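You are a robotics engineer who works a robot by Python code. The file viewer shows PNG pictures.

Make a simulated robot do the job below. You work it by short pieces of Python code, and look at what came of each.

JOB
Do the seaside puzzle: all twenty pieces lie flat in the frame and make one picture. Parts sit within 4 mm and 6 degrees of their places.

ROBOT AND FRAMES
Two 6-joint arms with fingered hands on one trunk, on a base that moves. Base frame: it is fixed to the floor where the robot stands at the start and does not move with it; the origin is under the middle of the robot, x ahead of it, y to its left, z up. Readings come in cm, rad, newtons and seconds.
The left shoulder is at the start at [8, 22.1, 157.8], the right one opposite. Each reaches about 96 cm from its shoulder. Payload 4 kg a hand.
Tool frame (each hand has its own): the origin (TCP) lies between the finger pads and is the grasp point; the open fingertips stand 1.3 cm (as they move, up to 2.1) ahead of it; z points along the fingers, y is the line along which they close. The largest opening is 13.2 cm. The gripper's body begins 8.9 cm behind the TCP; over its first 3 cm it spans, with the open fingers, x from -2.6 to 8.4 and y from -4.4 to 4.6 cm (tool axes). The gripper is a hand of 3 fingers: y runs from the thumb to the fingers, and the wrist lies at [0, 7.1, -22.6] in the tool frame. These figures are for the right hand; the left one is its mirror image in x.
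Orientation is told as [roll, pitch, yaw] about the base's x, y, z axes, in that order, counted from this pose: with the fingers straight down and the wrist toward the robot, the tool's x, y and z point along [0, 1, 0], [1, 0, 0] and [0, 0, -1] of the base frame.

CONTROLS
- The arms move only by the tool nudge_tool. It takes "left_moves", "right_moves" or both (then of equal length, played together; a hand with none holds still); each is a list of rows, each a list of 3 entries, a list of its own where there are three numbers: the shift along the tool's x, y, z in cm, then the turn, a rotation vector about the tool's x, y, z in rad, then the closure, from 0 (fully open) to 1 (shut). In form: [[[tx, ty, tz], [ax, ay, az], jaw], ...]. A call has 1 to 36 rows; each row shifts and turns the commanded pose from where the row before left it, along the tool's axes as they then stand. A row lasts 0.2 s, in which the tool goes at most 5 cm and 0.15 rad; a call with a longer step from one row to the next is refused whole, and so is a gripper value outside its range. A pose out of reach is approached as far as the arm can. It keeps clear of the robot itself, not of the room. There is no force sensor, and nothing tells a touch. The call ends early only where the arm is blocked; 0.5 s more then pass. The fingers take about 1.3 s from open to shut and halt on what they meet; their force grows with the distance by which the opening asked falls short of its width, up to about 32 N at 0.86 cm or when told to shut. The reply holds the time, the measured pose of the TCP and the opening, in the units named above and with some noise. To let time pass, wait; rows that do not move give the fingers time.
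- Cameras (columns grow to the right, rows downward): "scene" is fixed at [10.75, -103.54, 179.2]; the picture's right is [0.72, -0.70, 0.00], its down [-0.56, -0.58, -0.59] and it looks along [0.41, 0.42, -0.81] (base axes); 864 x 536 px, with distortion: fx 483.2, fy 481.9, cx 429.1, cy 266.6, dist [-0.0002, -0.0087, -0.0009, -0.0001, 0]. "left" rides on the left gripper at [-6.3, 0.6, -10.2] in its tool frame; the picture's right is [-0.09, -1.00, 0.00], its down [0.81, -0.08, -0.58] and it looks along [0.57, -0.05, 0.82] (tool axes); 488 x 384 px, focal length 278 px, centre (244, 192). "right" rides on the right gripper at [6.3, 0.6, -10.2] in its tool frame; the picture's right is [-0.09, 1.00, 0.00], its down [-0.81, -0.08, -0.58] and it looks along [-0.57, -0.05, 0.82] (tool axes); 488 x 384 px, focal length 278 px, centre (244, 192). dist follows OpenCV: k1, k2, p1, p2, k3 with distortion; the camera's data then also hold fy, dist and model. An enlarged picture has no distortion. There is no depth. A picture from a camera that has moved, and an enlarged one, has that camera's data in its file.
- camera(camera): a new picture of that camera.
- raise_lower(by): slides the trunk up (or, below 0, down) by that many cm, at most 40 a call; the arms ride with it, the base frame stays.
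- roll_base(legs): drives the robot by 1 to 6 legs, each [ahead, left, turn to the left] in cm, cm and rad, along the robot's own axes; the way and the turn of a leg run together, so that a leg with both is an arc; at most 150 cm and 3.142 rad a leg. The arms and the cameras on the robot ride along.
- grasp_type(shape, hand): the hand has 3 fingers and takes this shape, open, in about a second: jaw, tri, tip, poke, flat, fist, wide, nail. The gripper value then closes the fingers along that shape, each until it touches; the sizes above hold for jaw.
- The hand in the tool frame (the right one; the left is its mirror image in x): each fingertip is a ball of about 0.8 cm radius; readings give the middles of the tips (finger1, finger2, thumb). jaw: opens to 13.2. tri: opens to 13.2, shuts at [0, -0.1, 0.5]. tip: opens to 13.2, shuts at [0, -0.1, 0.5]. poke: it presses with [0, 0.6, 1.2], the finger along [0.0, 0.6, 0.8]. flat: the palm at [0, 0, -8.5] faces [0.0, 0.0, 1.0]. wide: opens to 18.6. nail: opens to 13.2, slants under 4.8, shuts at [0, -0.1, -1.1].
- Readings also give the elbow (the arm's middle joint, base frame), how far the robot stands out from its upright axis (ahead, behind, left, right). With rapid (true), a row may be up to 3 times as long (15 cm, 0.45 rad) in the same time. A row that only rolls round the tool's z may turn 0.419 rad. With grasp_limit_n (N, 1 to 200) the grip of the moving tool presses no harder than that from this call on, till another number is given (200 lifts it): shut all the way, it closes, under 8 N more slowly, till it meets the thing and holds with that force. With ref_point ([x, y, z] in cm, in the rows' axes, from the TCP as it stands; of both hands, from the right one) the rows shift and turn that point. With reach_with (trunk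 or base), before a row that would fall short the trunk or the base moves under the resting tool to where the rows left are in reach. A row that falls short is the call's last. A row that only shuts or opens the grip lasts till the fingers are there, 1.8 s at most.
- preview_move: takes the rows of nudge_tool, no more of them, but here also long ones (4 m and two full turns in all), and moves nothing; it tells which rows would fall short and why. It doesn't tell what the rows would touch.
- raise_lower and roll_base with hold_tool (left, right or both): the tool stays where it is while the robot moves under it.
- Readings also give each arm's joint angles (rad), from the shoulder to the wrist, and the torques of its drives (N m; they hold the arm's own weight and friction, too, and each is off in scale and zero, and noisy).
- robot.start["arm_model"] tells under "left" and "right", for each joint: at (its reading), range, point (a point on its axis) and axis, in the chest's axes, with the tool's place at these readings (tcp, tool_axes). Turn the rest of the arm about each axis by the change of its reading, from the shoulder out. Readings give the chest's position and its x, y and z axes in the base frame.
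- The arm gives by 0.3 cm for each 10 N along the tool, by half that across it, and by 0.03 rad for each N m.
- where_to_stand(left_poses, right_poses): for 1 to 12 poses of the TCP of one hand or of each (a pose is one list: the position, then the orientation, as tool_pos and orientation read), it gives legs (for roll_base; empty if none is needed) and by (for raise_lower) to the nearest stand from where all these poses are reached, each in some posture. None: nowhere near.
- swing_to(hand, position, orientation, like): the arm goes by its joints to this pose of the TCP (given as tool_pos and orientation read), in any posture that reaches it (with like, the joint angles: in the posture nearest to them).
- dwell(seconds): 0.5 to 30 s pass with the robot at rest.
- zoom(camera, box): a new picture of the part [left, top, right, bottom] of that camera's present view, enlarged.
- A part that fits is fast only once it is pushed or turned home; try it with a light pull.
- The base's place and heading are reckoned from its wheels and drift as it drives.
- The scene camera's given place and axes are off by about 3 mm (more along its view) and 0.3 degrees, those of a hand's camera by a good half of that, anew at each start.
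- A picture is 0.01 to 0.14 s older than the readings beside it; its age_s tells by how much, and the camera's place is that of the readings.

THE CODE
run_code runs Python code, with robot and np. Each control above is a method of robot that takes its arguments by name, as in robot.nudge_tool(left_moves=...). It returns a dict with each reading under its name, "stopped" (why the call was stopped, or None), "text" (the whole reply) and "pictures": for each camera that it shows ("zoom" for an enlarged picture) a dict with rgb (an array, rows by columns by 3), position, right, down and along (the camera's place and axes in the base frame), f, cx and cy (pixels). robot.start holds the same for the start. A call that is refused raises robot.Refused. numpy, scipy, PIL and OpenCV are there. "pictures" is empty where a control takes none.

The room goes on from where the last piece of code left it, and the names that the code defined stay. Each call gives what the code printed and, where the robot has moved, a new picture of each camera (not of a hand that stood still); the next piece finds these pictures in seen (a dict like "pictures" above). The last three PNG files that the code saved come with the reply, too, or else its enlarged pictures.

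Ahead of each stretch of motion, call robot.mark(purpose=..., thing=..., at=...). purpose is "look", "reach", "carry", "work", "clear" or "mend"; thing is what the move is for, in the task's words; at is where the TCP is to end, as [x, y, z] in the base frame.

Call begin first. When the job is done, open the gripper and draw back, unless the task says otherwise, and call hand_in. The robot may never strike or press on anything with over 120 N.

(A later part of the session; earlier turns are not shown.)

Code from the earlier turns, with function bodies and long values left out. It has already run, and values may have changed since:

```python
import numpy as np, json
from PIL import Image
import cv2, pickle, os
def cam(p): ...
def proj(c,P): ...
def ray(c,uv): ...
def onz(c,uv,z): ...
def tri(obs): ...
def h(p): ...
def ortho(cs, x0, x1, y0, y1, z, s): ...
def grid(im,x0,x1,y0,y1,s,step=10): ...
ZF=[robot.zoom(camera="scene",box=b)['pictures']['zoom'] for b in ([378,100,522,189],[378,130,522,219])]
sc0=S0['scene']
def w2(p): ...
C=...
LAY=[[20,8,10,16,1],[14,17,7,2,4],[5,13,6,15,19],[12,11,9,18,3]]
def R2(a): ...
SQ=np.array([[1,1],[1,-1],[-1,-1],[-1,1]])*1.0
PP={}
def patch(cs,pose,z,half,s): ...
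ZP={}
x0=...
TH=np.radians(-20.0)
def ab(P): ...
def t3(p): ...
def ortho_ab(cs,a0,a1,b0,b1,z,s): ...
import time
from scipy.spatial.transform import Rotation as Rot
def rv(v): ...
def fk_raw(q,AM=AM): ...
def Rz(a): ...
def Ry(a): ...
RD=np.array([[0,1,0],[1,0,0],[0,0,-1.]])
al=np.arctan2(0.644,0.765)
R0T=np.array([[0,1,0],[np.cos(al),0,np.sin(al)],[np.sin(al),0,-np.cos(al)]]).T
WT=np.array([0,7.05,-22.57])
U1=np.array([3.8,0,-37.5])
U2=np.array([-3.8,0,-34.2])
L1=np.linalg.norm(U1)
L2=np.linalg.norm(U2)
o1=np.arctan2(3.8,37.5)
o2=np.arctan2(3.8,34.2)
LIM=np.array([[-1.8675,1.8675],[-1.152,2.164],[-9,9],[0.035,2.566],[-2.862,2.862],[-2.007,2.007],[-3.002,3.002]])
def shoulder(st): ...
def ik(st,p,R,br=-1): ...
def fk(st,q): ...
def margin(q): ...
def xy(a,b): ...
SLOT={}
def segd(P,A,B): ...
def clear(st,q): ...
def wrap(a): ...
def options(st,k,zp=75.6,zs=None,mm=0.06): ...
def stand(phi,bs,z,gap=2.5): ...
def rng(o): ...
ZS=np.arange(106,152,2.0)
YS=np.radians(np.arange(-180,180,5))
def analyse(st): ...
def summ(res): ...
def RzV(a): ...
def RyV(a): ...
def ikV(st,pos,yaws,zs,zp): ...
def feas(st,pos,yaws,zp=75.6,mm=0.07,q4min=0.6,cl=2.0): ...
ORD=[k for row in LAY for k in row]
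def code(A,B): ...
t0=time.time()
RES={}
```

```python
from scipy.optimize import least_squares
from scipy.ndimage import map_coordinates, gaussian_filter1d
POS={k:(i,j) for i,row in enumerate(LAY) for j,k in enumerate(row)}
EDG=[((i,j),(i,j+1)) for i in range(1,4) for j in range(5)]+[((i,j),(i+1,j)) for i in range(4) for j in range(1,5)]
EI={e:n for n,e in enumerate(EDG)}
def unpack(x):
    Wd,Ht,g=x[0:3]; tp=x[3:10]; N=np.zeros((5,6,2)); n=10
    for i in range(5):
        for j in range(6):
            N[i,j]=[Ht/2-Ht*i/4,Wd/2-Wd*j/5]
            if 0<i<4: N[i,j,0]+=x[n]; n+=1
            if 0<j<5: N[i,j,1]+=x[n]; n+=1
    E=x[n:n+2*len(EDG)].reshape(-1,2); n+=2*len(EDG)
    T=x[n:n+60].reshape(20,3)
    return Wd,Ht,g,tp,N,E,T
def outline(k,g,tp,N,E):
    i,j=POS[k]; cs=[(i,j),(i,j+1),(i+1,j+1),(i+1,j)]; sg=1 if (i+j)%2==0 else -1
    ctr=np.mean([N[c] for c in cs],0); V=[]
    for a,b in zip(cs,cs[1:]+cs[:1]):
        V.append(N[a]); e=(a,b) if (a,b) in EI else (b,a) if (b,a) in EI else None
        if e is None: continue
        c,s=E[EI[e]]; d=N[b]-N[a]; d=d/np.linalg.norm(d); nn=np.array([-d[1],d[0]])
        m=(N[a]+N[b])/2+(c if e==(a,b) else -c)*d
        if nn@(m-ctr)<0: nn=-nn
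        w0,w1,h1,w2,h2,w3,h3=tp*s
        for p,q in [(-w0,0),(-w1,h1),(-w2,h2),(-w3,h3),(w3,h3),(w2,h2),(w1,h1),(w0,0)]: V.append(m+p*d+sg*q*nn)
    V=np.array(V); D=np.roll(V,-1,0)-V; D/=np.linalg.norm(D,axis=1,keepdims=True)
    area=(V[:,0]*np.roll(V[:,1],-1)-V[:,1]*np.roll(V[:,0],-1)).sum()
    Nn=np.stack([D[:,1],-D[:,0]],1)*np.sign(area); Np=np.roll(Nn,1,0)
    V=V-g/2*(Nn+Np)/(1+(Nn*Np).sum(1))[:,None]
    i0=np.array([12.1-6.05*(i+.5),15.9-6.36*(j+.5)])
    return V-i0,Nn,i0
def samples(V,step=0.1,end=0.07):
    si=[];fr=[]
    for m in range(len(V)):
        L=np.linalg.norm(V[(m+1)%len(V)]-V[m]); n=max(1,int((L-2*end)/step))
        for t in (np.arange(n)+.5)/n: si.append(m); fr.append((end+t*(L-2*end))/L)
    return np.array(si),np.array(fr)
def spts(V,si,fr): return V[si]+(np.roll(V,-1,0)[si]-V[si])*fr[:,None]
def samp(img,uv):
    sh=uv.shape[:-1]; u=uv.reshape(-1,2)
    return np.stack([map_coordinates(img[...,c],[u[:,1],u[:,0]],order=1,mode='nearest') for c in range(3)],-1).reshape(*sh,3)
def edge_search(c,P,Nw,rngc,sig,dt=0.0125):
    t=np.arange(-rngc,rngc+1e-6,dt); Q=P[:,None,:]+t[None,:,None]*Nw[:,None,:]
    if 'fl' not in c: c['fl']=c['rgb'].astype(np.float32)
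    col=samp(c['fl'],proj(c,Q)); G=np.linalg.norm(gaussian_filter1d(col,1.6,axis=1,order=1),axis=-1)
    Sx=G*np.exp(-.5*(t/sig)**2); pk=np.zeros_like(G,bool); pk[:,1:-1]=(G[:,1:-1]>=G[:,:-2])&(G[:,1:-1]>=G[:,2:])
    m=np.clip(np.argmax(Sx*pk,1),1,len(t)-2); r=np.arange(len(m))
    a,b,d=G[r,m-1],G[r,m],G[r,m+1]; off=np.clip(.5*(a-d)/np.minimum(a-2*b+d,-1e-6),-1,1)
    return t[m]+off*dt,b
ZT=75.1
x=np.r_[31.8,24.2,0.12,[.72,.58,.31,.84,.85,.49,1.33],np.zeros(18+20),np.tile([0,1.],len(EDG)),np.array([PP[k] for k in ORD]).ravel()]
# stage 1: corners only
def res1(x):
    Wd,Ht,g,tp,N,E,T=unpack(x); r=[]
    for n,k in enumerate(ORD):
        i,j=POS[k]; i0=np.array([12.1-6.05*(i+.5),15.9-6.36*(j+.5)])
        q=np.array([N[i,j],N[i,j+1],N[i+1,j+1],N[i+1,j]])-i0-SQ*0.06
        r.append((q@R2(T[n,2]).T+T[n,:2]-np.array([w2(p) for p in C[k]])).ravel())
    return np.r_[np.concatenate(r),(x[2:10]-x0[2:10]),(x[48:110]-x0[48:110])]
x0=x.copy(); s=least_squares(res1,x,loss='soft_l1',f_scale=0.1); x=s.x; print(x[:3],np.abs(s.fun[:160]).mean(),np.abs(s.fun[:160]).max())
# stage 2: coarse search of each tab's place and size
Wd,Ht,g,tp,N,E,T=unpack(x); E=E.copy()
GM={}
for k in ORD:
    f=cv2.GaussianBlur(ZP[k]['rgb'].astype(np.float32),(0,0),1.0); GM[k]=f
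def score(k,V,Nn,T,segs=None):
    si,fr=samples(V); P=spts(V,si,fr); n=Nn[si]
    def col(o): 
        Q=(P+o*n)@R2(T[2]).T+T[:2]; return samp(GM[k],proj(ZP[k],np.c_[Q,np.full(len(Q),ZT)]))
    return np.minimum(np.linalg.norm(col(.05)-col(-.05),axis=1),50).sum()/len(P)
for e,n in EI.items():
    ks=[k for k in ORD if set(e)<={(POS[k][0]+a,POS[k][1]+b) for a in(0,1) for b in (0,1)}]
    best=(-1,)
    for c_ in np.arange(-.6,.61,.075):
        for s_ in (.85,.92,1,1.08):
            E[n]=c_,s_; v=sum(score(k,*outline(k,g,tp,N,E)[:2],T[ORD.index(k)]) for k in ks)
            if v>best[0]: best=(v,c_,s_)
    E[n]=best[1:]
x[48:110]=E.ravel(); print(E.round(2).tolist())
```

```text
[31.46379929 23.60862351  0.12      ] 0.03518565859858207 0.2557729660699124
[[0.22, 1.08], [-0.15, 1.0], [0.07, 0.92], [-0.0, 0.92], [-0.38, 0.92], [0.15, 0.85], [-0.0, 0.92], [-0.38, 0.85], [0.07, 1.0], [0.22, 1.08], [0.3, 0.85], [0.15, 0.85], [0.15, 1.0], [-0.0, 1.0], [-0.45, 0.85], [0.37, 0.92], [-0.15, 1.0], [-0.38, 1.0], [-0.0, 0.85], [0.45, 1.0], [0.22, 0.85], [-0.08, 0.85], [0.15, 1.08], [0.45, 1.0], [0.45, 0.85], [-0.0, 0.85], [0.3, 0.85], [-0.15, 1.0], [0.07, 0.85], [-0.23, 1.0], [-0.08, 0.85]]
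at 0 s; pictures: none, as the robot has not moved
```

```python
def refine(x,rngc,sig):
    Wd,Ht,g,tp,N,E,T=unpack(x); obs=[]
    for n,k in enumerate(ORD):
        V,Nn,_=outline(k,g,tp,N,E); si,fr=samples(V); P=spts(V,si,fr)@R2(T[n,2]).T+T[n,:2]; Nw=Nn[si]@R2(T[n,2]).T
        P3=np.c_[P,np.full(len(P),ZT)]; t,st_=edge_search(ZP[k],P3,np.c_[Nw,np.zeros(len(P))],rngc,sig)
        vw=ZP[k]['position']-P3; side=0.8*(vw[:,:2]*Nw).sum(1)/vw[:,2]
        w=np.clip(st_/3,0,1)*np.where((side>-0.01)&(side<0.11),0.15,1)
        obs.append((si,fr,P+t[:,None]*Nw,w))
    def res(x):
        Wd,Ht,g,tp,N,E,T=unpack(x); r=[]
        for n,k in enumerate(ORD):
            V,Nn,_=outline(k,g,tp,N,E); si,fr,Q,w=obs[n]
            r.append(w*(((Q-T[n,:2])@R2(T[n,2])-spts(V,si,fr))*Nn[si]).sum(1))
        return np.r_[np.concatenate(r),0.05*(E[:,1]-1)]
    for it in range(3):
        r0=res(x); J=np.stack([(res(x+1e-5*np.eye(len(x))[m])-r0)/1e-5 for m in range(len(x))],1)
        w=1/(1+(r0/(sig/3))**2); x=x-np.linalg.solve(J.T@(J*w[:,None])+1e-6*np.eye(len(x)),J.T@(w*r0))
    r0=res(x); print(x[:10].round(3),np.median(np.abs(r0)).round(4),(np.abs(r0)>0.05).mean().round(3))
    return x
for a,b in [(0.25,0.12),(0.18,0.08),(0.15,0.06),(0.12,0.05)]: x=refine(x,a,b)
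XM=x.copy(); Wd,Ht,g,tp,N,E,T=unpack(XM)
OUT={k:outline(k,g,tp,N,E) for k in ORD}; TP={k:T[n].copy() for n,k in enumerate(ORD)}
def drawp(k,s=32):
    im=patch([ZP[k]],TP[k],ZT,5,s); V=OUT[k][0]
    cv2.polylines(im,[np.round(((5-V[:,::-1])*s-.5)*16).astype(np.int32)],True,(255,0,255),1,cv2.LINE_AA,4); return im
Image.fromarray(np.vstack([np.hstack([drawp(k) for k in row]) for row in LAY])).save('lay.png')
s=45; comp=np.zeros((int(26*s),int(34*s),3),np.uint8)
for k in ORD:
    V,_,i0=OUT[k]; uu=13-(np.arange(comp.shape[0])+.5)/s; vv=17-(np.arange(comp.shape[1])+.5)/s
    m=np.zeros(comp.shape[:2],np.uint8); cv2.fillPoly(m,[np.round(((np.array([17,13])-(V+i0)[:,::-1])*s-.5)*16).astype(np.int32)],1,cv2.LINE_8,4)
    r_,c_=np.nonzero(m); Q=(np.c_[uu[r_],vv[c_]]-i0)@R2(TP[k][2]).T+TP[k][:2]
    comp[r_,c_]=samp(ZP[k]['fl'],proj(ZP[k],np.c_[Q,np.full(len(Q),ZT)]))
Image.fromarray(comp).save('comp.png')
```

```text
[31.339 23.436  0.124  0.711  0.496  0.283  0.796  0.794  0.45   1.245] 0.0111 0.078
[31.309 23.424  0.131  0.699  0.503  0.298  0.797  0.795  0.452  1.244] 0.0075 0.036
[31.298 23.421  0.134  0.699  0.503  0.299  0.797  0.795  0.453  1.244] 0.0064 0.023
[31.293 23.422  0.135  0.699  0.503  0.3    0.798  0.796  0.452  1.244] 0.0061 0.017
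at 0 s; pictures: lay.png, comp.png
```

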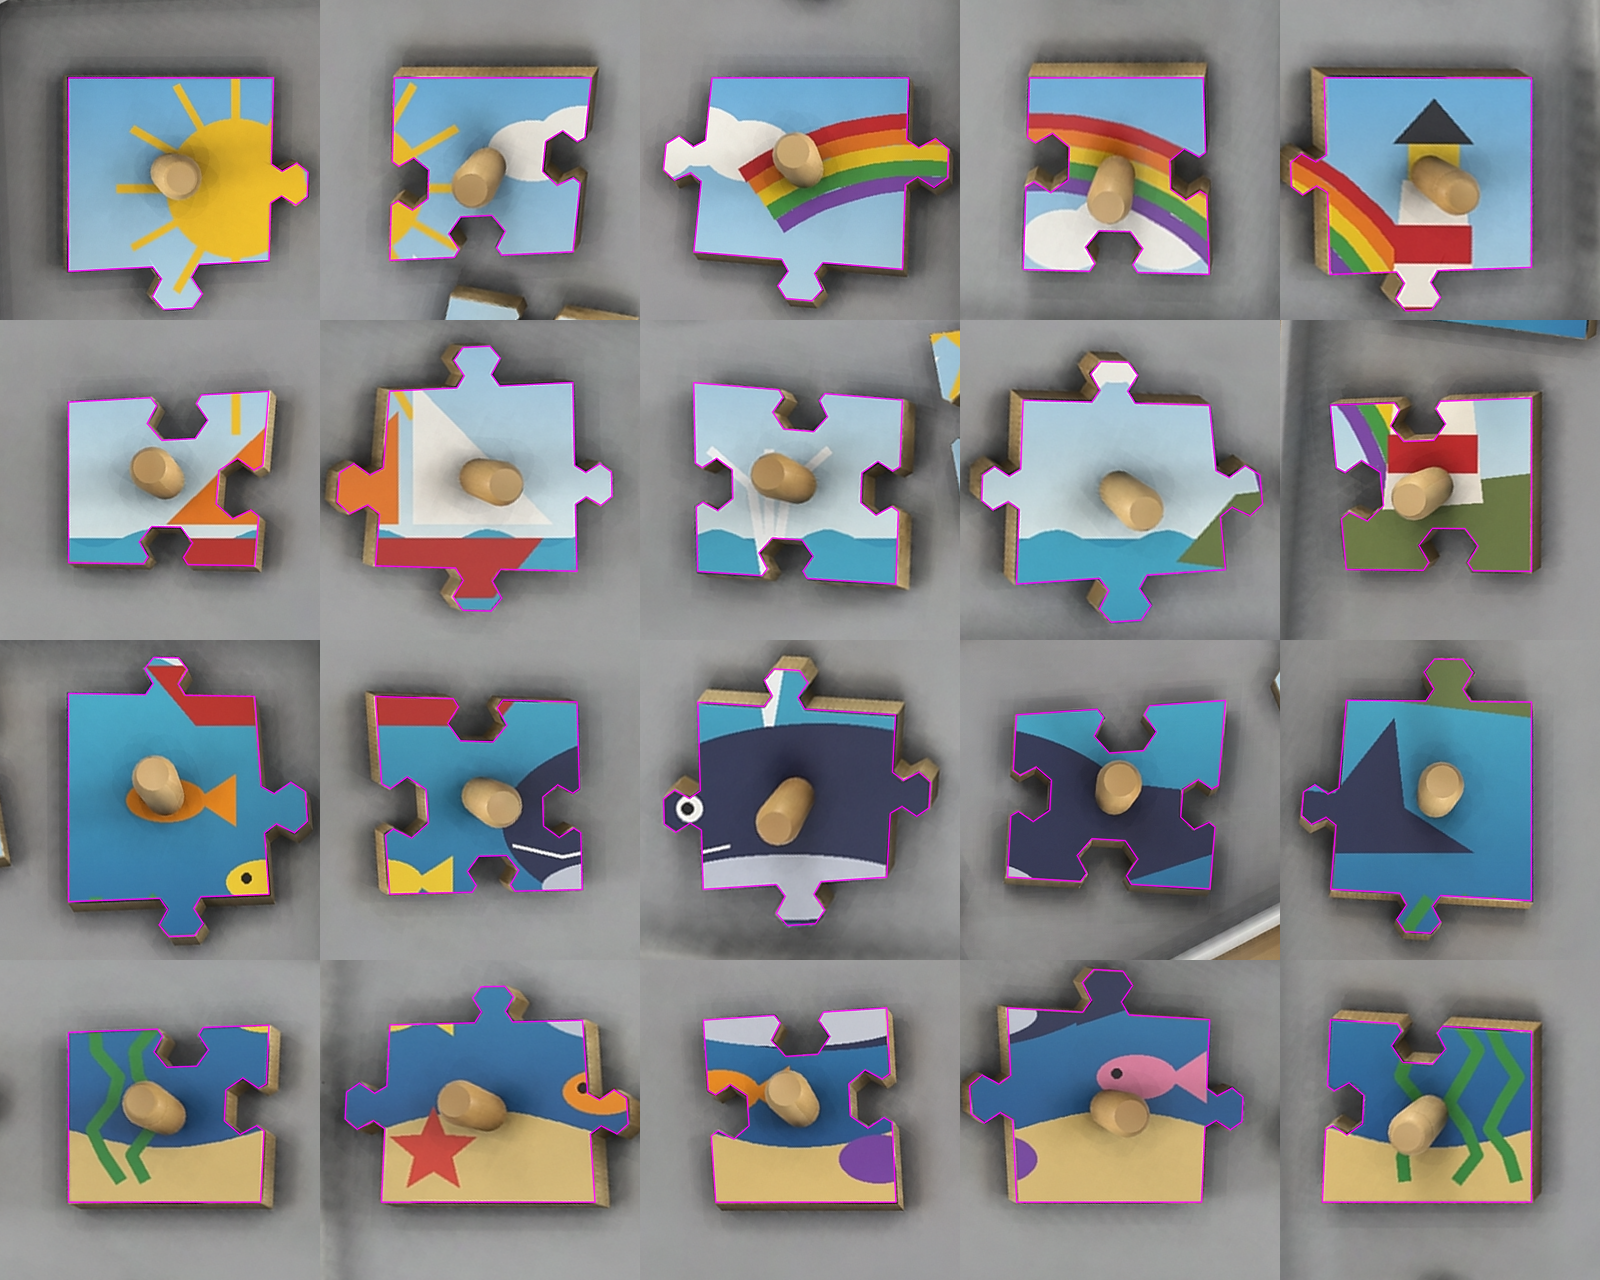

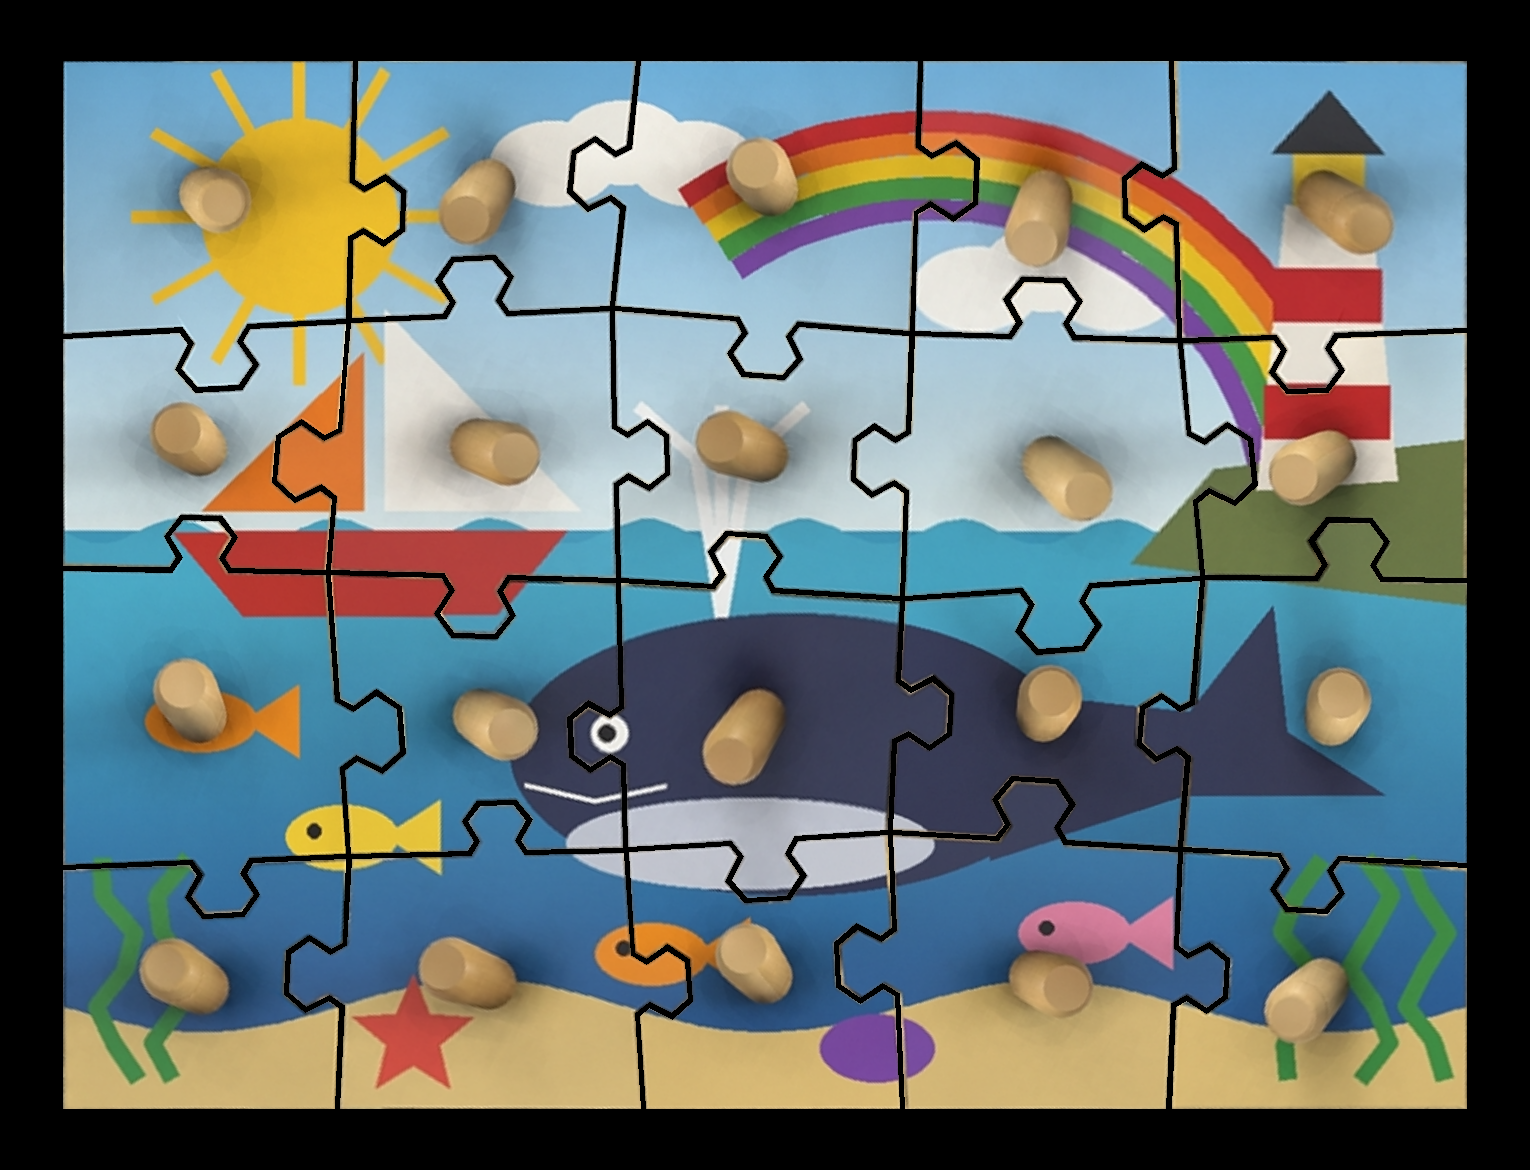

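```python
def quadc(k):
    i,j=POS[k]; return np.mean([N[i,j],N[i,j+1],N[i+1,j+1],N[i+1,j]],0)-OUT[k][2]
rows=[];KT={}
for k in ORD:
    c0=R2(TP[k][2])@quadc(k)+TP[k][:2]; an=np.linspace(0,2*np.pi,48,endpoint=False); U=np.c_[np.cos(an),np.sin(an)]
    best=(-1,)
    for dx in np.arange(-.6,.61,.04):
        for dy in np.arange(-.6,.61,.04):
            c_=c0+[dx,dy]
            a=samp(GM[k],proj(ZP[k],np.c_[c_+U*.42,np.full(48,76.8)])); b=samp(GM[k],proj(ZP[k],np.c_[c_+U*.52,np.full(48,76.8)]))
            v=np.minimum(np.linalg.norm(a-b,axis=1),14).mean()-0.25*np.abs(a-[205,168,115]).mean()
            if v>best[0] or len(best)==1: best=(v,c_)
    c_=best[1]; r=.47
    for it in range(3):
        t,s_=edge_search(ZP[k],np.c_[c_+U*r,np.full(48,76.8)],np.c_[U,np.zeros(48)],.1,.05)
        sol=least_squares(lambda p:U@p[:2]+p[2]-t,[0,0,0],loss='cauchy',f_scale=.015).x; c_=c_+sol[:2]; r+=sol[2]
    KT[k]=c_; vw=(c_-sc0['position'][:2])/(sc0['position'][2]-76.8)
    print(k,(c_-c0).round(2),round(r,2),'dz along view',round((c_-c0)@vw/(vw@vw),2), 'local',((c_-c0)@R2(TP[k][2])).round(2))
def drawk(k,s=60):
    im=patch([ZP[k]],np.r_[KT[k],TP[k][2]],76.8,1.6,s); cv2.circle(im,(int(1.6*s),int(1.6*s)),int(.47*s),(255,0,255),1); return im
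Image.fromarray(np.vstack([np.hstack([drawk(k) for k in row]) for row in LAY])).save('lay.png')
o=ortho_ab(ZF,82,116,-5,37,75.3,36); Image.fromarray(o).save('o.png')
```

```text
20 [-0.01 -0.02] 0.51 dz along view -0.09 local [0.   0.02]
8 [-0.58 -0.55] 0.46 dz along view -1.54 local [ 0.74 -0.31]
10 [-0.  0.] 0.5 dz along view -0.01 local [-0. -0.]
16 [0.01 0.01] 0.51 dz along view 0.02 local [-0.01  0.01]
1 [0.04 0.04] 0.48 dz along view 0.08 local [-0.02 -0.06]
14 [0. 0.] 0.5 dz along view 0.01 local [0. 0.]
17 [-0.01  0.01] 0.5 dz along view 0.0 local [ 0.01 -0.  ]
7 [0.02 0.02] 0.51 dz along view 0.04 local [0.01 0.02]
2 [0.02 0.01] 0.51 dz along view 0.03 local [-0.01 -0.02]
4 [0.04 0.01] 0.51 dz along view 0.08 local [-0.02  0.03]
5 [0.01 0.01] 0.5 dz along view 0.02 local [0.01 0.01]
13 [ 0.01 -0.01] 0.5 dz along view 0.0 local [-0.01  0.  ]
6 [0.03 0.04] 0.5 dz along view 0.07 local [-0.04  0.02]
15 [-0.01  0.01] 0.5 dz along view -0.03 local [-0.    0.01]
19 [ 0.02 -0.01] 0.5 dz along view 0.01 local [-0.   -0.02]
12 [-0.03  0.01] 0.45 dz along view -0.03 local [-0.03 -0.  ]
11 [0.01 0.01] 0.51 dz along view 0.02 local [0.   0.01]
9 [0.   0.01] 0.5 dz along view 0.02 local [0.   0.01]
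18 [0.01 0.01] 0.5 dz along view 0.04 local [-0.01 -0.02]
3 [-0.    0.02] 0.44 dz along view 0.01 local [-0.02 -0.01]
at 0 s; pictures: lay.png, o.png
```

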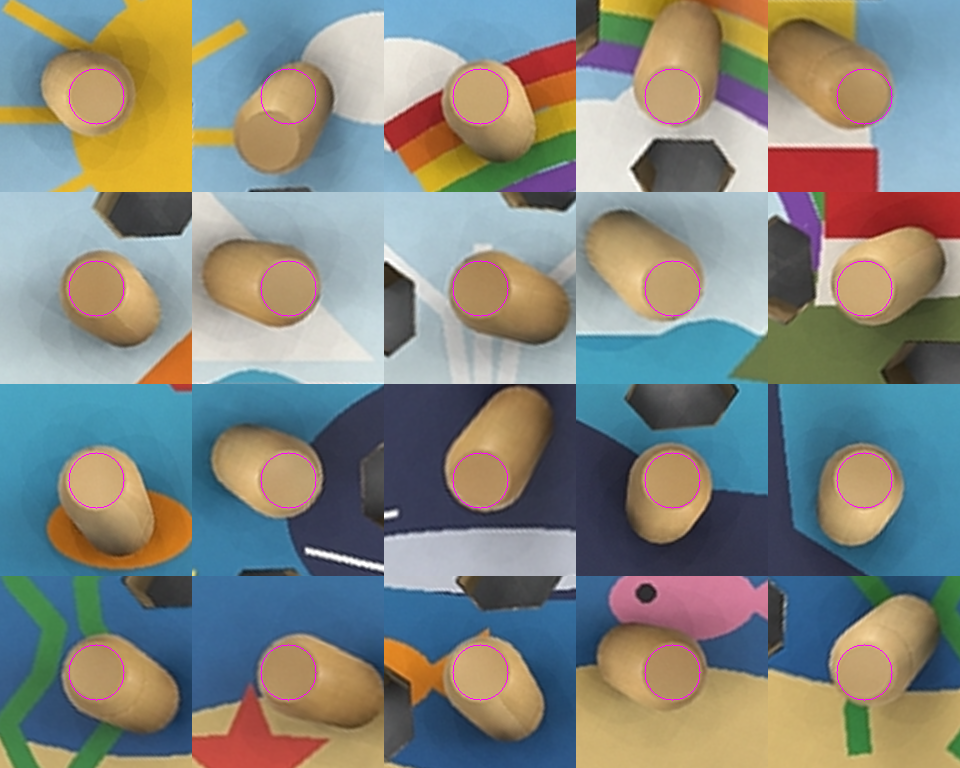

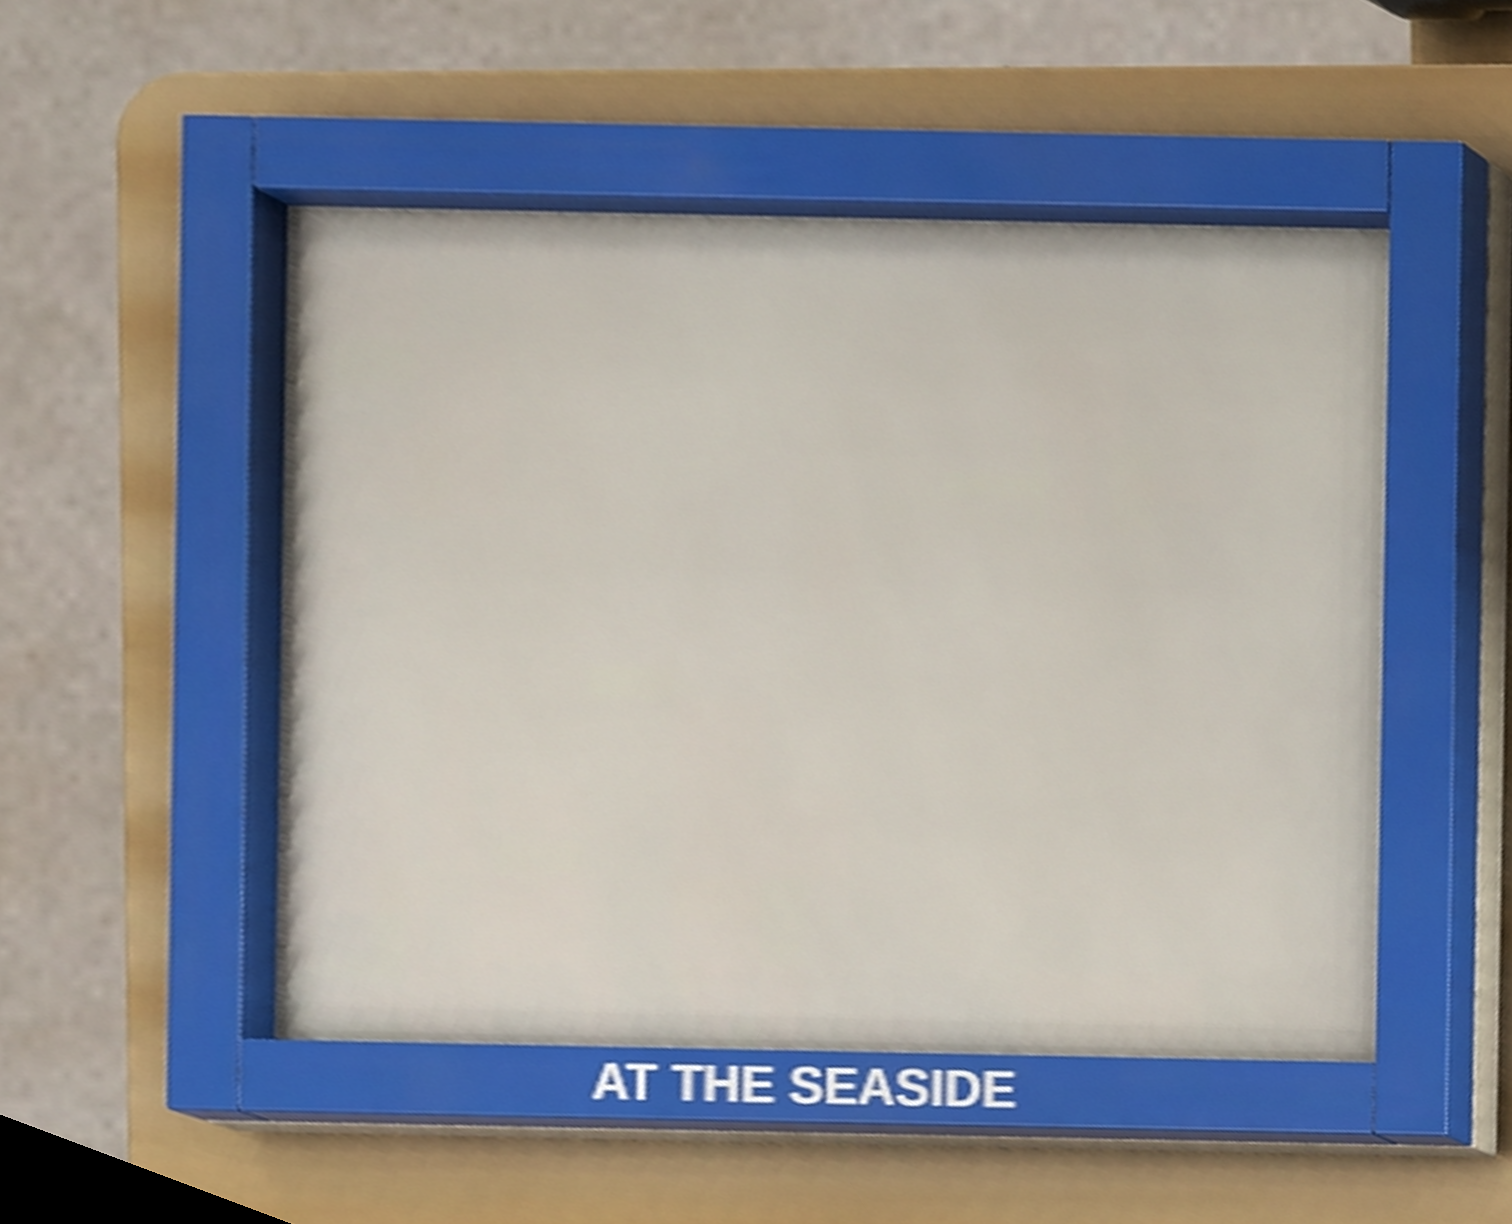

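```python
def a2w(p): return xy(116-(p[1]+.5)/36,37-(p[0]+.5)/36)
cn=np.array([a2w(p) for p in [(254,187),(1390,212),(1376,1062),(243,1038)]])
m=cn.mean(0); FR=np.r_[m,np.radians(-21.1)]; fp=np.r_[FR,23.63,31.52,1.95]
def frame_pts(Hf,Wf,rw,step=0.15):
    P=[];Nn=[];kind=[]
    for o,(h_,w_) in enumerate([(Hf/2,Wf/2),(Hf/2+rw,Wf/2+rw)]):
        sg=1 if o else -1
        for s_ in (1,-1):
            for t in np.arange(-w_+.3,w_-.29,step): P.append([s_*h_,t]);Nn.append([s_*sg,0]);kind.append(o)
            for t in np.arange(-h_+.3,h_-.29,step): P.append([t,s_*w_]);Nn.append([0,s_*sg]);kind.append(o)
    return np.array(P),np.array(Nn,float),np.array(kind)
ZFR=75.3
for it in range(4):
    P,Nn,kind=frame_pts(*fp[3:]); A=[];b=[];W_=[]
    for c in ZF:
        Pw=np.c_[P@R2(fp[2]).T+fp[:2],np.full(len(P),ZFR)]; Nw=np.c_[Nn@R2(fp[2]).T,np.zeros(len(P))]
        uv=proj(c,Pw); ok=(uv[:,0]>8)&(uv[:,0]<855)&(uv[:,1]>8)&(uv[:,1]<529)
        t,s_=edge_search(c,Pw[ok],Nw[ok],.25,.12 if it<2 else .07); n=Nn[ok];p=P[ok];sg=np.where(kind[ok]==1,1,-1)
        A.append(np.c_[Nw[ok,:2],p[:,0]*n[:,1]-p[:,1]*n[:,0],np.abs(n[:,0])*sg/2,np.abs(n[:,1])*sg/2,kind[ok]]); b.append(t)
    A=np.vstack(A);b=np.concatenate(b); s=least_squares(lambda d:A@d-b,np.zeros(6),loss='cauchy',f_scale=.03); fp=fp+s.x
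    print(fp.round(3),np.degrees(fp[2]).round(2),np.median(np.abs(s.fun)).round(3))
FR=fp[:3].copy()
KC={k:quadc(k) for k in ORD}
PP={k:np.r_[R2(TP[k][2])@KC[k]+TP[k][:2],TP[k][2]] for k in ORD}     # knob place and heading in the tray
NOM={k:OUT[k][2]+KC[k] for k in ORD}                                  # knob place in the picture
SLOT={k:np.r_[R2(FR[2])@NOM[k]+FR[:2],FR[2]] for k in ORD}
BS=np.arange(-24,-1,2.0); PHI=-68
def cost_tab(pos,yaws,phi=PHI):
    Cc=[];Uy=[]
    for bs in BS:
        st=stand(phi,bs,0); q,mg,c=ikV(st,pos,yaws,ZS,76.5); q2,mg2,c2=ikV(st,pos,yaws,ZS,80.5)
        mg=np.minimum(mg,mg2+.03)
        ok=(q[...,3]>0.6)&(mg>0.07)&(c>2.0)
        cc=8*np.maximum(0.22-mg,0)+5*np.maximum(0.9-q[...,3],0)+0.4*np.maximum(4.5-c,0)
        Cc.append(np.where(ok,cc,1e6)); Uy.append(q[...,6])
    return np.array(Cc),np.array(Uy)   # bs,yaw,z
TAB={k:(cost_tab(PP[k],YS-SLOT[k][2]+PP[k][2]),cost_tab(SLOT[k],YS)) for k in ORD}
print({k:(int((TAB[k][0][0]<1e5).sum()),int((TAB[k][1][0]<1e5).sum())) for k in ORD})
```

```text
[ 97.603 -20.226  -0.37   23.648  31.593   1.961] -21.19 0.009
[ 97.604 -20.224  -0.37   23.648  31.595   1.961] -21.19 0.009
[ 97.606 -20.22   -0.37   23.649  31.601   1.96 ] -21.19 0.008
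[ 97.606 -20.22   -0.37   23.649  31.602   1.96 ] -21.19 0.008
{20: (5195, 333), 8: (6451, 1285), 10: (3029, 2814), 16: (6067, 4000), 1: (4588, 4647), 14: (6185, 797), 17: (6661, 2269), 7: (6743, 4106), 2: (4127, 5363), 4: (2955, 5629), 5: (1425, 940), 13: (6778, 2677), 6: (6709, 4457), 15: (4246, 5823), 19: (6594, 6399), 12: (6838, 661), 11: (6676, 2288), 9: (5430, 3878), 18: (6919, 5798), 3: (4443, 6639)}
at 0 s; pictures: none, as the robot has not moved
```

```python
def unw(pos,yaws,phi=PHI):
    o=[]
    for bs in BS:
        S=shoulder(stand(phi,bs,0)); az=np.arctan2(pos[1]-S[1],pos[0]-S[0]); o.append(az+wrap(yaws-az))
    return np.array(o)
CB=np.where(np.eye(len(BS)),0,9+0.1*np.abs(BS[:,None]-BS[None])); CZ=np.where(np.eye(len(ZS)),0,2.0+0.1*np.abs(ZS[:,None]-ZS[None]))
def rotc(d,dist): return np.maximum(np.abs(d)/0.75-dist/25,0)+0.35*np.abs(d)
def plan(order,TAB,phi=PHI):
    back=[];V=None
    for n,k in enumerate(order):
        (cp,_),(cs,_)=TAB[k]; up=unw(PP[k],YS-SLOT[k][2]+PP[k][2],phi); us=unw(SLOT[k],YS,phi)
        if V is None: A=cp+0.35*np.abs(up+1.53)[:,:,None]; b1=None
        else:
            X=V[:,:,:,None]+CZ[None,None]; az_=X.argmin(2); X=X.min(2)      # bs,yaw,z'
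            dist=np.linalg.norm(PP[k][:2]-SLOT[order[n-1]][:2])
            M=CB[:,None,:,None]+rotc(up[None,None]-uprev[:,:,None,None],dist)   # b,y,b',y'
            A=np.zeros_like(cp); ai=np.zeros(cp.shape,int)
            for z in range(len(ZS)):
                Y=(X[:,:,z,None,None]+M).reshape(-1,len(BS),len(YS)); ai[:,:,z]=Y.argmin(0); A[:,:,z]=Y.min(0)
            A=A+cp; b1=(az_,ai)
        X=A[:,:,:,None]+CZ[None,None]; az2=X.argmin(2); X=X.min(2)
        dist=np.linalg.norm(PP[k][:2]-SLOT[k][:2])
        M=CB[:,None,:]+rotc(us.T[None]-up[:,:,None],dist)    # b,y,b'
        Y=X[:,:,None,:]+M[:,:,:,None]; ab2=Y.argmin(0).transpose(1,0,2); V=Y.min(0).transpose(1,0,2)+cs
        back.append((b1,az2,ab2,up,us)); uprev=us
    s=np.unravel_index(V.argmin(),V.shape); tot=V.min(); out=[]
    for n in range(len(order)-1,-1,-1):
        b1,az2,ab2,up,us=back[n]; b,y,z=s; pb=ab2[b,y,z]; pz=az2[pb,y,z]; k=order[n]
        out.append(dict(k=k,pb=BS[pb],pz=ZS[pz],py=up[pb,y],sb=BS[b],sz=ZS[z],sy=us[b,y],cp=TAB[k][0][0][pb,y,pz],cs=TAB[k][1][0][b,y,z]))
        if b1 is not None:
            bb,yy=np.unravel_index(b1[1][pb,y,pz],(len(BS),len(YS))); s=(bb,yy,b1[0][bb,yy,pz])
    return tot,out[::-1]
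def show(pl):
    print('total',round(pl[0],1))
    for d in pl[1]: print(f"{d['k']:3d} pick b {d['pb']:4.0f} z {d['pz']:4.0f} yaw {np.degrees(d['py']):5.0f} c {d['cp']:.1f} | place b {d['sb']:4.0f} z {d['sz']:4.0f} yaw {np.degrees(d['sy']):5.0f} c {d['cs']:.1f}")
show(plan(ORD,TAB))
show(plan([20,8,10,16,1,14,17,7,2,4,5,12,13,11,6,9,15,18,19,3],TAB))
```

```text
total 117.8
 20 pick b  -10 z  114 yaw    24 c 0.0 | place b  -10 z  114 yaw  -155 c 1.2
  8 pick b  -10 z  122 yaw  -233 c 0.5 | place b  -10 z  122 yaw  -140 c 1.3
 10 pick b  -10 z  122 yaw  -229 c 1.4 | place b  -10 z  122 yaw   130 c 0.6
 16 pick b  -10 z  122 yaw    49 c 0.8 | place b  -10 z  122 yaw   135 c 0.0
  1 pick b  -10 z  122 yaw    96 c 0.9 | place b  -10 z  118 yaw   -85 c 2.3
 14 pick b  -10 z  128 yaw  -155 c 1.2 | place b  -10 z  128 yaw  -160 c 2.7
 17 pick b  -10 z  128 yaw    28 c 0.1 | place b  -10 z  128 yaw  -155 c 0.0
  7 pick b  -10 z  128 yaw  -166 c 0.1 | place b  -10 z  128 yaw  -155 c 0.0
  2 pick b  -24 z  128 yaw    97 c 0.9 | place b  -24 z  116 yaw   -85 c 0.6
  4 pick b  -24 z  116 yaw  -184 c 0.0 | place b  -24 z  116 yaw  -100 c 0.0
  5 pick b  -24 z  116 yaw  -157 c 0.9 | place b  -12 z  132 yaw  -155 c 1.5
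 13 pick b  -12 z  132 yaw    25 c 0.0 | place b  -12 z  132 yaw  -155 c 0.5
  6 pick b  -12 z  132 yaw  -208 c 0.0 | place b  -12 z  132 yaw  -125 c 0.0
 15 pick b  -12 z  132 yaw  -216 c 1.4 | place b  -12 z  132 yaw    80 c 0.2
 19 pick b  -12 z  132 yaw    -4 c 0.1 | place b  -12 z  132 yaw   -95 c 0.0
 12 pick b  -12 z  148 yaw  -113 c 1.2 | place b  -12 z  138 yaw  -120 c 1.8
 11 pick b  -12 z  138 yaw  -149 c 0.1 | place b  -12 z  138 yaw  -150 c 0.8
  9 pick b  -12 z  138 yaw    70 c 0.4 | place b  -12 z  138 yaw    65 c 2.8
 18 pick b  -12 z  138 yaw    25 c 0.0 | place b  -12 z  138 yaw  -160 c 0.0
  3 pick b  -12 z  138 yaw  -210 c 0.0 | place b  -12 z  138 yaw  -120 c 0.0
total 114.2
 20 pick b  -10 z  114 yaw    24 c 0.0 | place b  -10 z  114 yaw  -155 c 1.2
  8 pick b  -10 z  122 yaw  -233 c 0.5 | place b  -10 z  122 yaw  -140 c 1.3
 10 pick b  -10 z  122 yaw  -229 c 1.4 | place b  -10 z  122 yaw   130 c 0.6
 16 pick b  -10 z  122 yaw    49 c 0.8 | place b  -10 z  122 yaw   135 c 0.0
  1 pick b  -10 z  122 yaw    96 c 0.9 | place b  -10 z  118 yaw   -85 c 2.3
 14 pick b  -10 z  128 yaw  -155 c 1.2 | place b  -10 z  128 yaw  -160 c 2.7
 17 pick b  -10 z  128 yaw    28 c 0.1 | place b  -10 z  128 yaw  -155 c 0.0
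  7 pick b  -10 z  128 yaw  -166 c 0.1 | place b  -10 z  128 yaw  -155 c 0.0
  2 pick b  -24 z  128 yaw    97 c 0.9 | place b  -24 z  116 yaw   -85 c 0.6
  4 pick b  -24 z  116 yaw  -184 c 0.0 | place b  -24 z  116 yaw  -100 c 0.0
  5 pick b  -24 z  116 yaw  -152 c 1.5 | place b  -12 z  116 yaw  -150 c 1.4
 12 pick b  -12 z  148 yaw  -113 c 1.2 | place b  -12 z  136 yaw  -120 c 1.4
 13 pick b  -12 z  136 yaw    25 c 0.0 | place b  -12 z  136 yaw  -155 c 0.5
 11 pick b  -12 z  136 yaw  -154 c 0.0 | place b  -12 z  136 yaw  -155 c 0.9
  6 pick b  -12 z  136 yaw  -213 c 0.0 | place b  -12 z  128 yaw  -130 c 0.0
  9 pick b  -12 z  128 yaw  -150 c 1.5 | place b  -12 z  128 yaw  -155 c 0.2
 15 pick b  -12 z  128 yaw  -206 c 0.9 | place b  -12 z  128 yaw    90 c 0.2
 18 pick b  -12 z  128 yaw    70 c 0.0 | place b  -12 z  128 yaw  -115 c 0.0
 19 pick b  -12 z  128 yaw    -9 c 1.1 | place b  -12 z  128 yaw  -100 c 0.1
  3 pick b  -12 z  128 yaw  -195 c 0.0 | place b  -12 z  128 yaw  -105 c 0.1
at 0 s; pictures: none, as the robot has not moved
```

```python
NAME={20:'sun corner piece',8:'sun rays and cloud piece',10:'cloud and rainbow piece',16:'rainbow arch piece',1:'lighthouse top piece',
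14:'orange sail piece',17:'sailing boat piece',7:'whale spout piece',2:'sky and shore piece',4:'lighthouse foot piece',
5:'orange fish piece',13:'whale head piece',6:'whale body piece',15:'whale back piece',19:'whale tail piece',
12:'left seaweed corner piece',11:'starfish piece',9:'sand and shell piece',18:'pink fish piece',3:'right seaweed corner piece'}
def rows_from(p0,R0_,path):
    rows=[];p=np.array(p0,float);R=R0_
    for pn,Rn,j in path:
        rows.append([(R.T@(pn-p)).tolist(),Rot.from_matrix(R.T@Rn).as_rotvec().tolist(),float(j)]); p,R=pn,Rn
    return rows
s0=robot.start; pr=np.array(s0['right_tool_pos']); SR=np.array([8,-22.1,0])
path=[(SR+Rz(a)@(pr-SR),Rz(a)@RD,0) for a in np.linspace(0,0.85,9)[1:]]
rows=rows_from(pr,RD,path); print(robot.preview_move(right_moves=rows)['text'])
st=stand(-68,-9,0); print(st,ab(np.array(st[:2])))
d=R2(st[2]).T@np.array(st[:2]); legs=[[0,0,float(st[2])],[float(d[0]),float(d[1]),0]]; print(legs)
robot.mark(purpose="clear",thing="idle right arm, folded in to pass the wall end",at=path[-1][0].round(1).tolist())
r=robot.nudge_tool(right_moves=rows); print(r['text'])
```

```text
every row is in reach
right fingertips at the last pose, as now bent (base frame): [[51.1, -32.3, 94.0], [52.9, -33.9, 94.0], [42.2, -44.3, 94.1]]
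[np.float64(14.12809638333577), np.float64(-15.636419934441886), np.float64(-1.5358897417550101), 0] [18.6240385  -9.86133488]
[[0, 0, -1.5358897417550101], [16.119958103042592, 13.573786742806458, 0]]
t: 2.8
left_tool_pos: [48.82, -3.88, 94.54]
left_orientation: [0.001, 0.001, 0.0]
left_opening: 13.17
left_shape: jaw
left_fingertips: [[-1.21, 7.35, 0.49], [1.21, 7.4, 0.53], [-0.01, -7.51, 0.42]]
left_joint angles: [-0.497, 0.497, 0.0, 0.908, 0.346, -2.016, 0.548]
left_joint torques: [-0.2, 17.05, -0.36, 5.56, 0.26, -0.38, -0.22]
left_elbow: [26.75, 11.95, 126.55]
right_tool_pos: [47.1, -38.71, 94.37]
right_orientation: [0.002, 0.001, 0.848]
right_opening: 13.19
right_shape: jaw
right_fingertips: [[1.21, 7.42, 0.48], [-1.22, 7.4, 0.52], [0.01, -7.44, 0.41]]
right_joint angles: [0.253, 0.19, 0.0, 1.358, -0.637, -1.847, -1.185]
right_joint torques: [-0.3, 10.26, -0.15, 6.01, -0.4, -0.19, -0.01]
right_elbow: [18.34, -24.93, 121.38]
right joints allow a turn about the tool's z of: [0.349, -1.745]
trunk travel left (down, up): [-83.1, 0.9]
robot x, y, heading: [0.46, 0.35, 0.004]
stands out: [62.7, 29.0, 31.7, 45.8]
chest position: [0.3, -0.09, 157.71]
chest axes: [[1.0, 0.0001, -0.0027], [-0.0001, 1.0, 0.0008], [0.0027, -0.0008, 1.0]]
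at 3 s; pictures: scene, right
```

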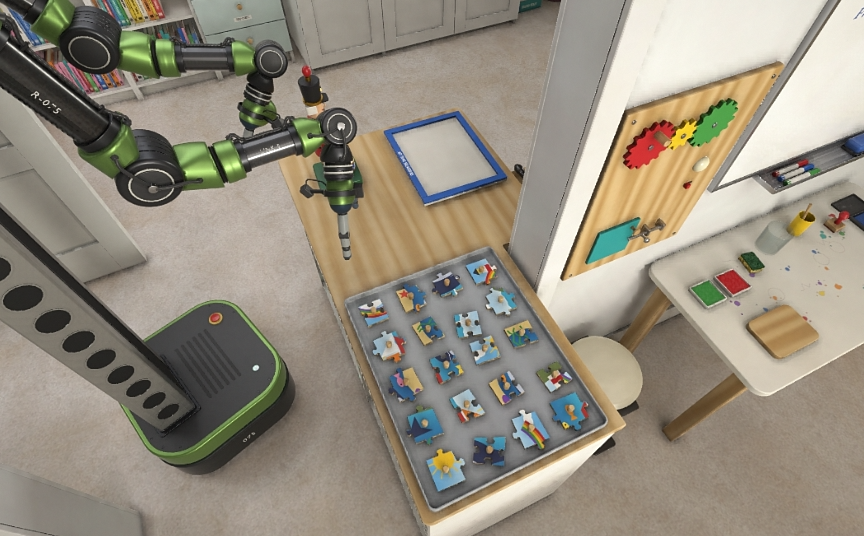

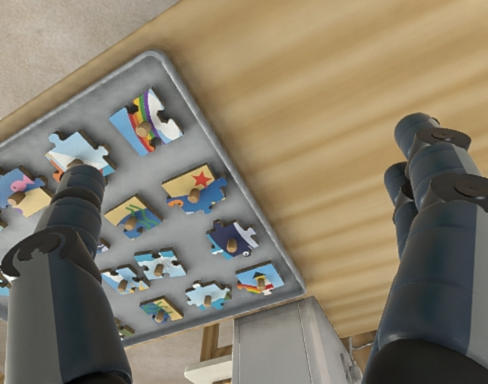

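```python
RC1=seen['right']
zr=robot.zoom(camera="right",box=[190,250,360,384])['pictures']['zoom']
zs_=robot.zoom(camera="scene",box=[470,190,614,300])['pictures']['zoom']
Image.fromarray(zr['rgb']).resize((976,768),Image.LANCZOS).save('a.png'); Image.fromarray(zs_['rgb']).save('b.png')
```

```text
at 3 s; pictures: a.png, b.png
```

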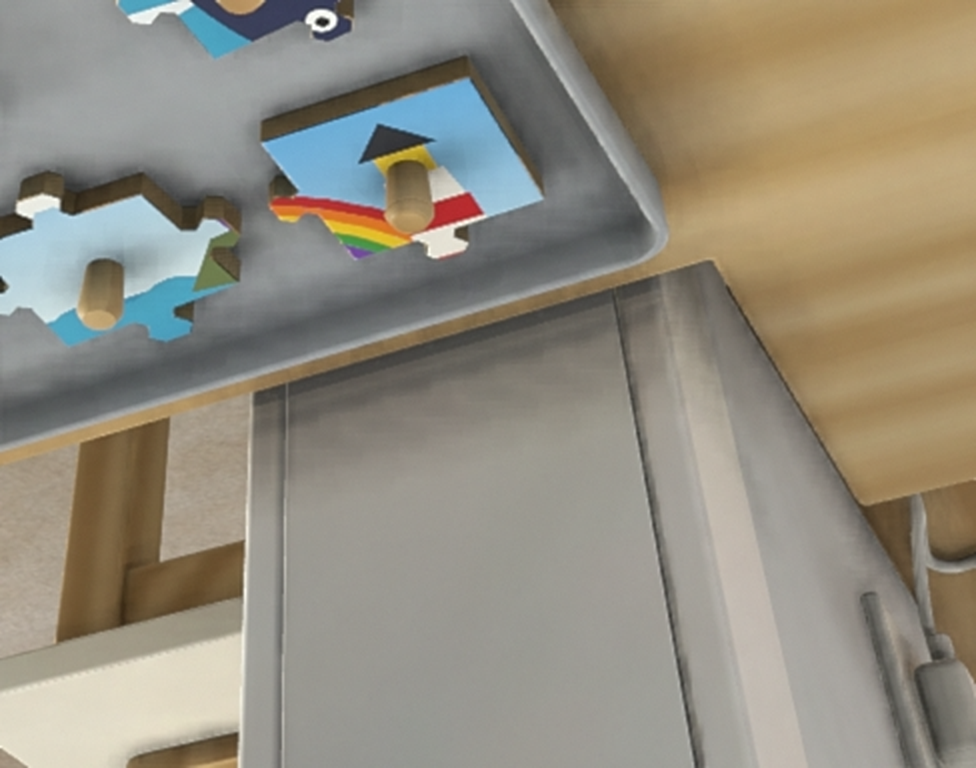

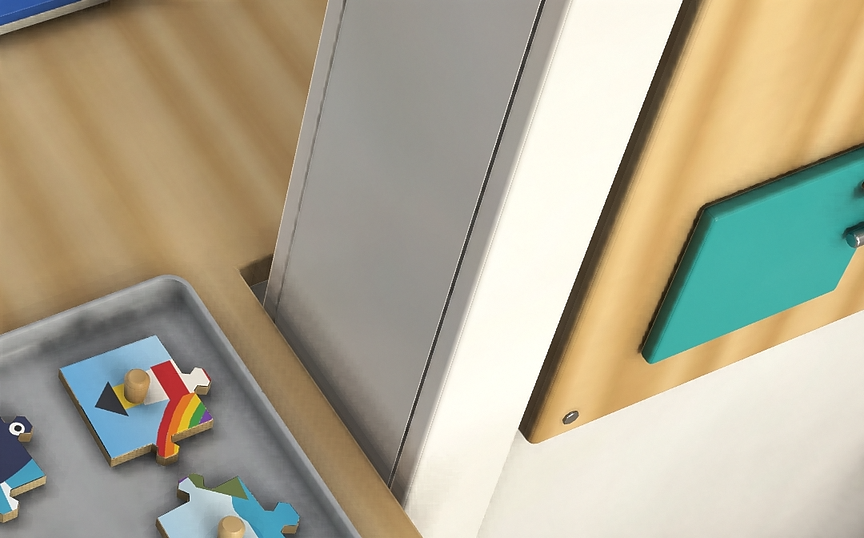

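```python
def vline(obs):
    A=np.zeros((2,2));b=np.zeros(2)
    for c,uv in obs:
        d=ray(c,uv)[:2]; d/=np.linalg.norm(d); M=np.eye(2)-np.outer(d,d); A+=M;b+=M@c['position'][:2]
    return ab(np.linalg.solve(A,b)).round(1)
print('left seam',vline([(zs_,(310,160)),(zr,h((655,530)))]))
print('right seam',vline([(zs_,(465,245)),(zr,h((285,560)))]))
print('left edge',vline([(zs_,(296,160)),(zr,h((692,530)))]))
P,e=tri([(zs_,(240,270)),(zr,h((712,259)))]);print('notch',ab(P).round(1),e)
P,e=tri([(zs_,(59,369)),(zr,h((470,77)))]);print('piece corner',ab(P).round(1),e)
```

```text
left seam [ 98.3 -29.7]
right seam [ 98.4 -41.8]
left edge [ 98.3 -28.6]
notch [ 98.1 -26.   73.7] [array([-1.5,  5.8]), array([4.5, 3.7])]
piece corner [ 84.9 -28.9  75.2] [array([-2.6,  5.6]), array([4.7, 4.4])]
at 3 s; pictures: none, as the robot has not moved
```

```python
robot.mark(purpose="reach",thing=NAME[20],at=[float(PP[20][0]),float(PP[20][1]),76.5])
d=R2(st[2]).T@(np.array(st[:2])-[0.2,0.15])
r=robot.roll_base(legs=[[0,0,float(st[2]-0.002)],[float(d[0]),float(d[1]),0]]); print(r['text']); LAST=r
```

```text
t: 8.7
left_tool_pos: [16.01, -64.38, 94.64]
left_orientation: [0.001, 0.004, -1.469]
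left_opening: 13.17
left_shape: jaw
left_fingertips: [[-1.21, 7.35, 0.49], [1.21, 7.4, 0.53], [-0.01, -7.51, 0.42]]
left_joint angles: [-0.496, 0.499, 0.0, 0.904, 0.346, -2.016, 0.548]
left_joint torques: [-1.27, 16.47, -0.32, 6.06, 0.4, -0.54, -0.1]
left_elbow: [29.45, -40.3, 126.87]
right_tool_pos: [-18.64, -66.08, 94.33]
right_orientation: [0.003, 0.004, -0.619]
right_opening: 13.19
right_shape: jaw
right_fingertips: [[1.21, 7.42, 0.48], [-1.22, 7.4, 0.52], [0.01, -7.44, 0.41]]
right_joint angles: [0.253, 0.19, 0.0, 1.356, -0.637, -1.847, -1.185]
right_joint torques: [0.5, 10.17, -0.1, 5.9, -0.44, -0.03, 0.0]
right_elbow: [-8.0, -35.94, 121.64]
trunk travel left (down, up): [-83.1, 0.9]
robot x, y, heading: [14.63, -14.96, -1.47]
stands out: [62.9, 29.0, 31.8, 45.7]
chest position: [14.87, -15.78, 157.8]
chest axes: [[0.1029, -0.9947, -0.004], [0.9947, 0.1029, -0.0001], [0.0006, -0.004, 1.0]]
at 9 s; pictures: scene, right, left
```

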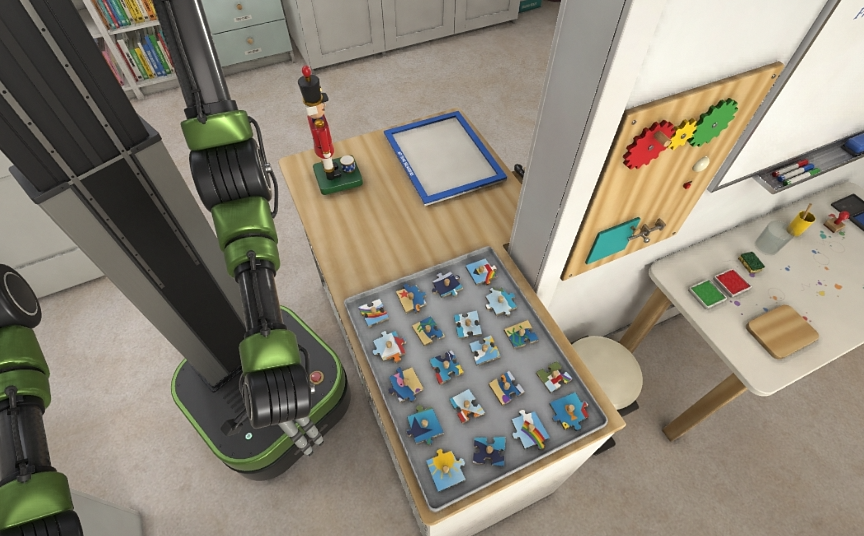

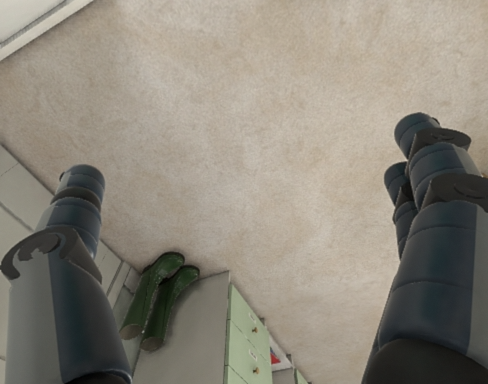

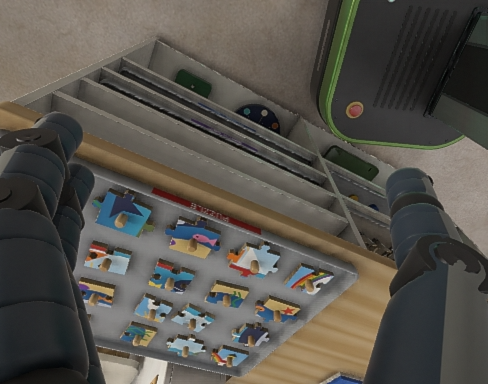

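```python
from matplotlib.path import Path as MPath
```

```text
Traceback (most recent call last):
  File "code24", line 2, in <module>
    from matplotlib.path import Path as MPath
ModuleNotFoundError: No module named 'matplotlib'
at 9 s; pictures: none, as the robot has not moved
```

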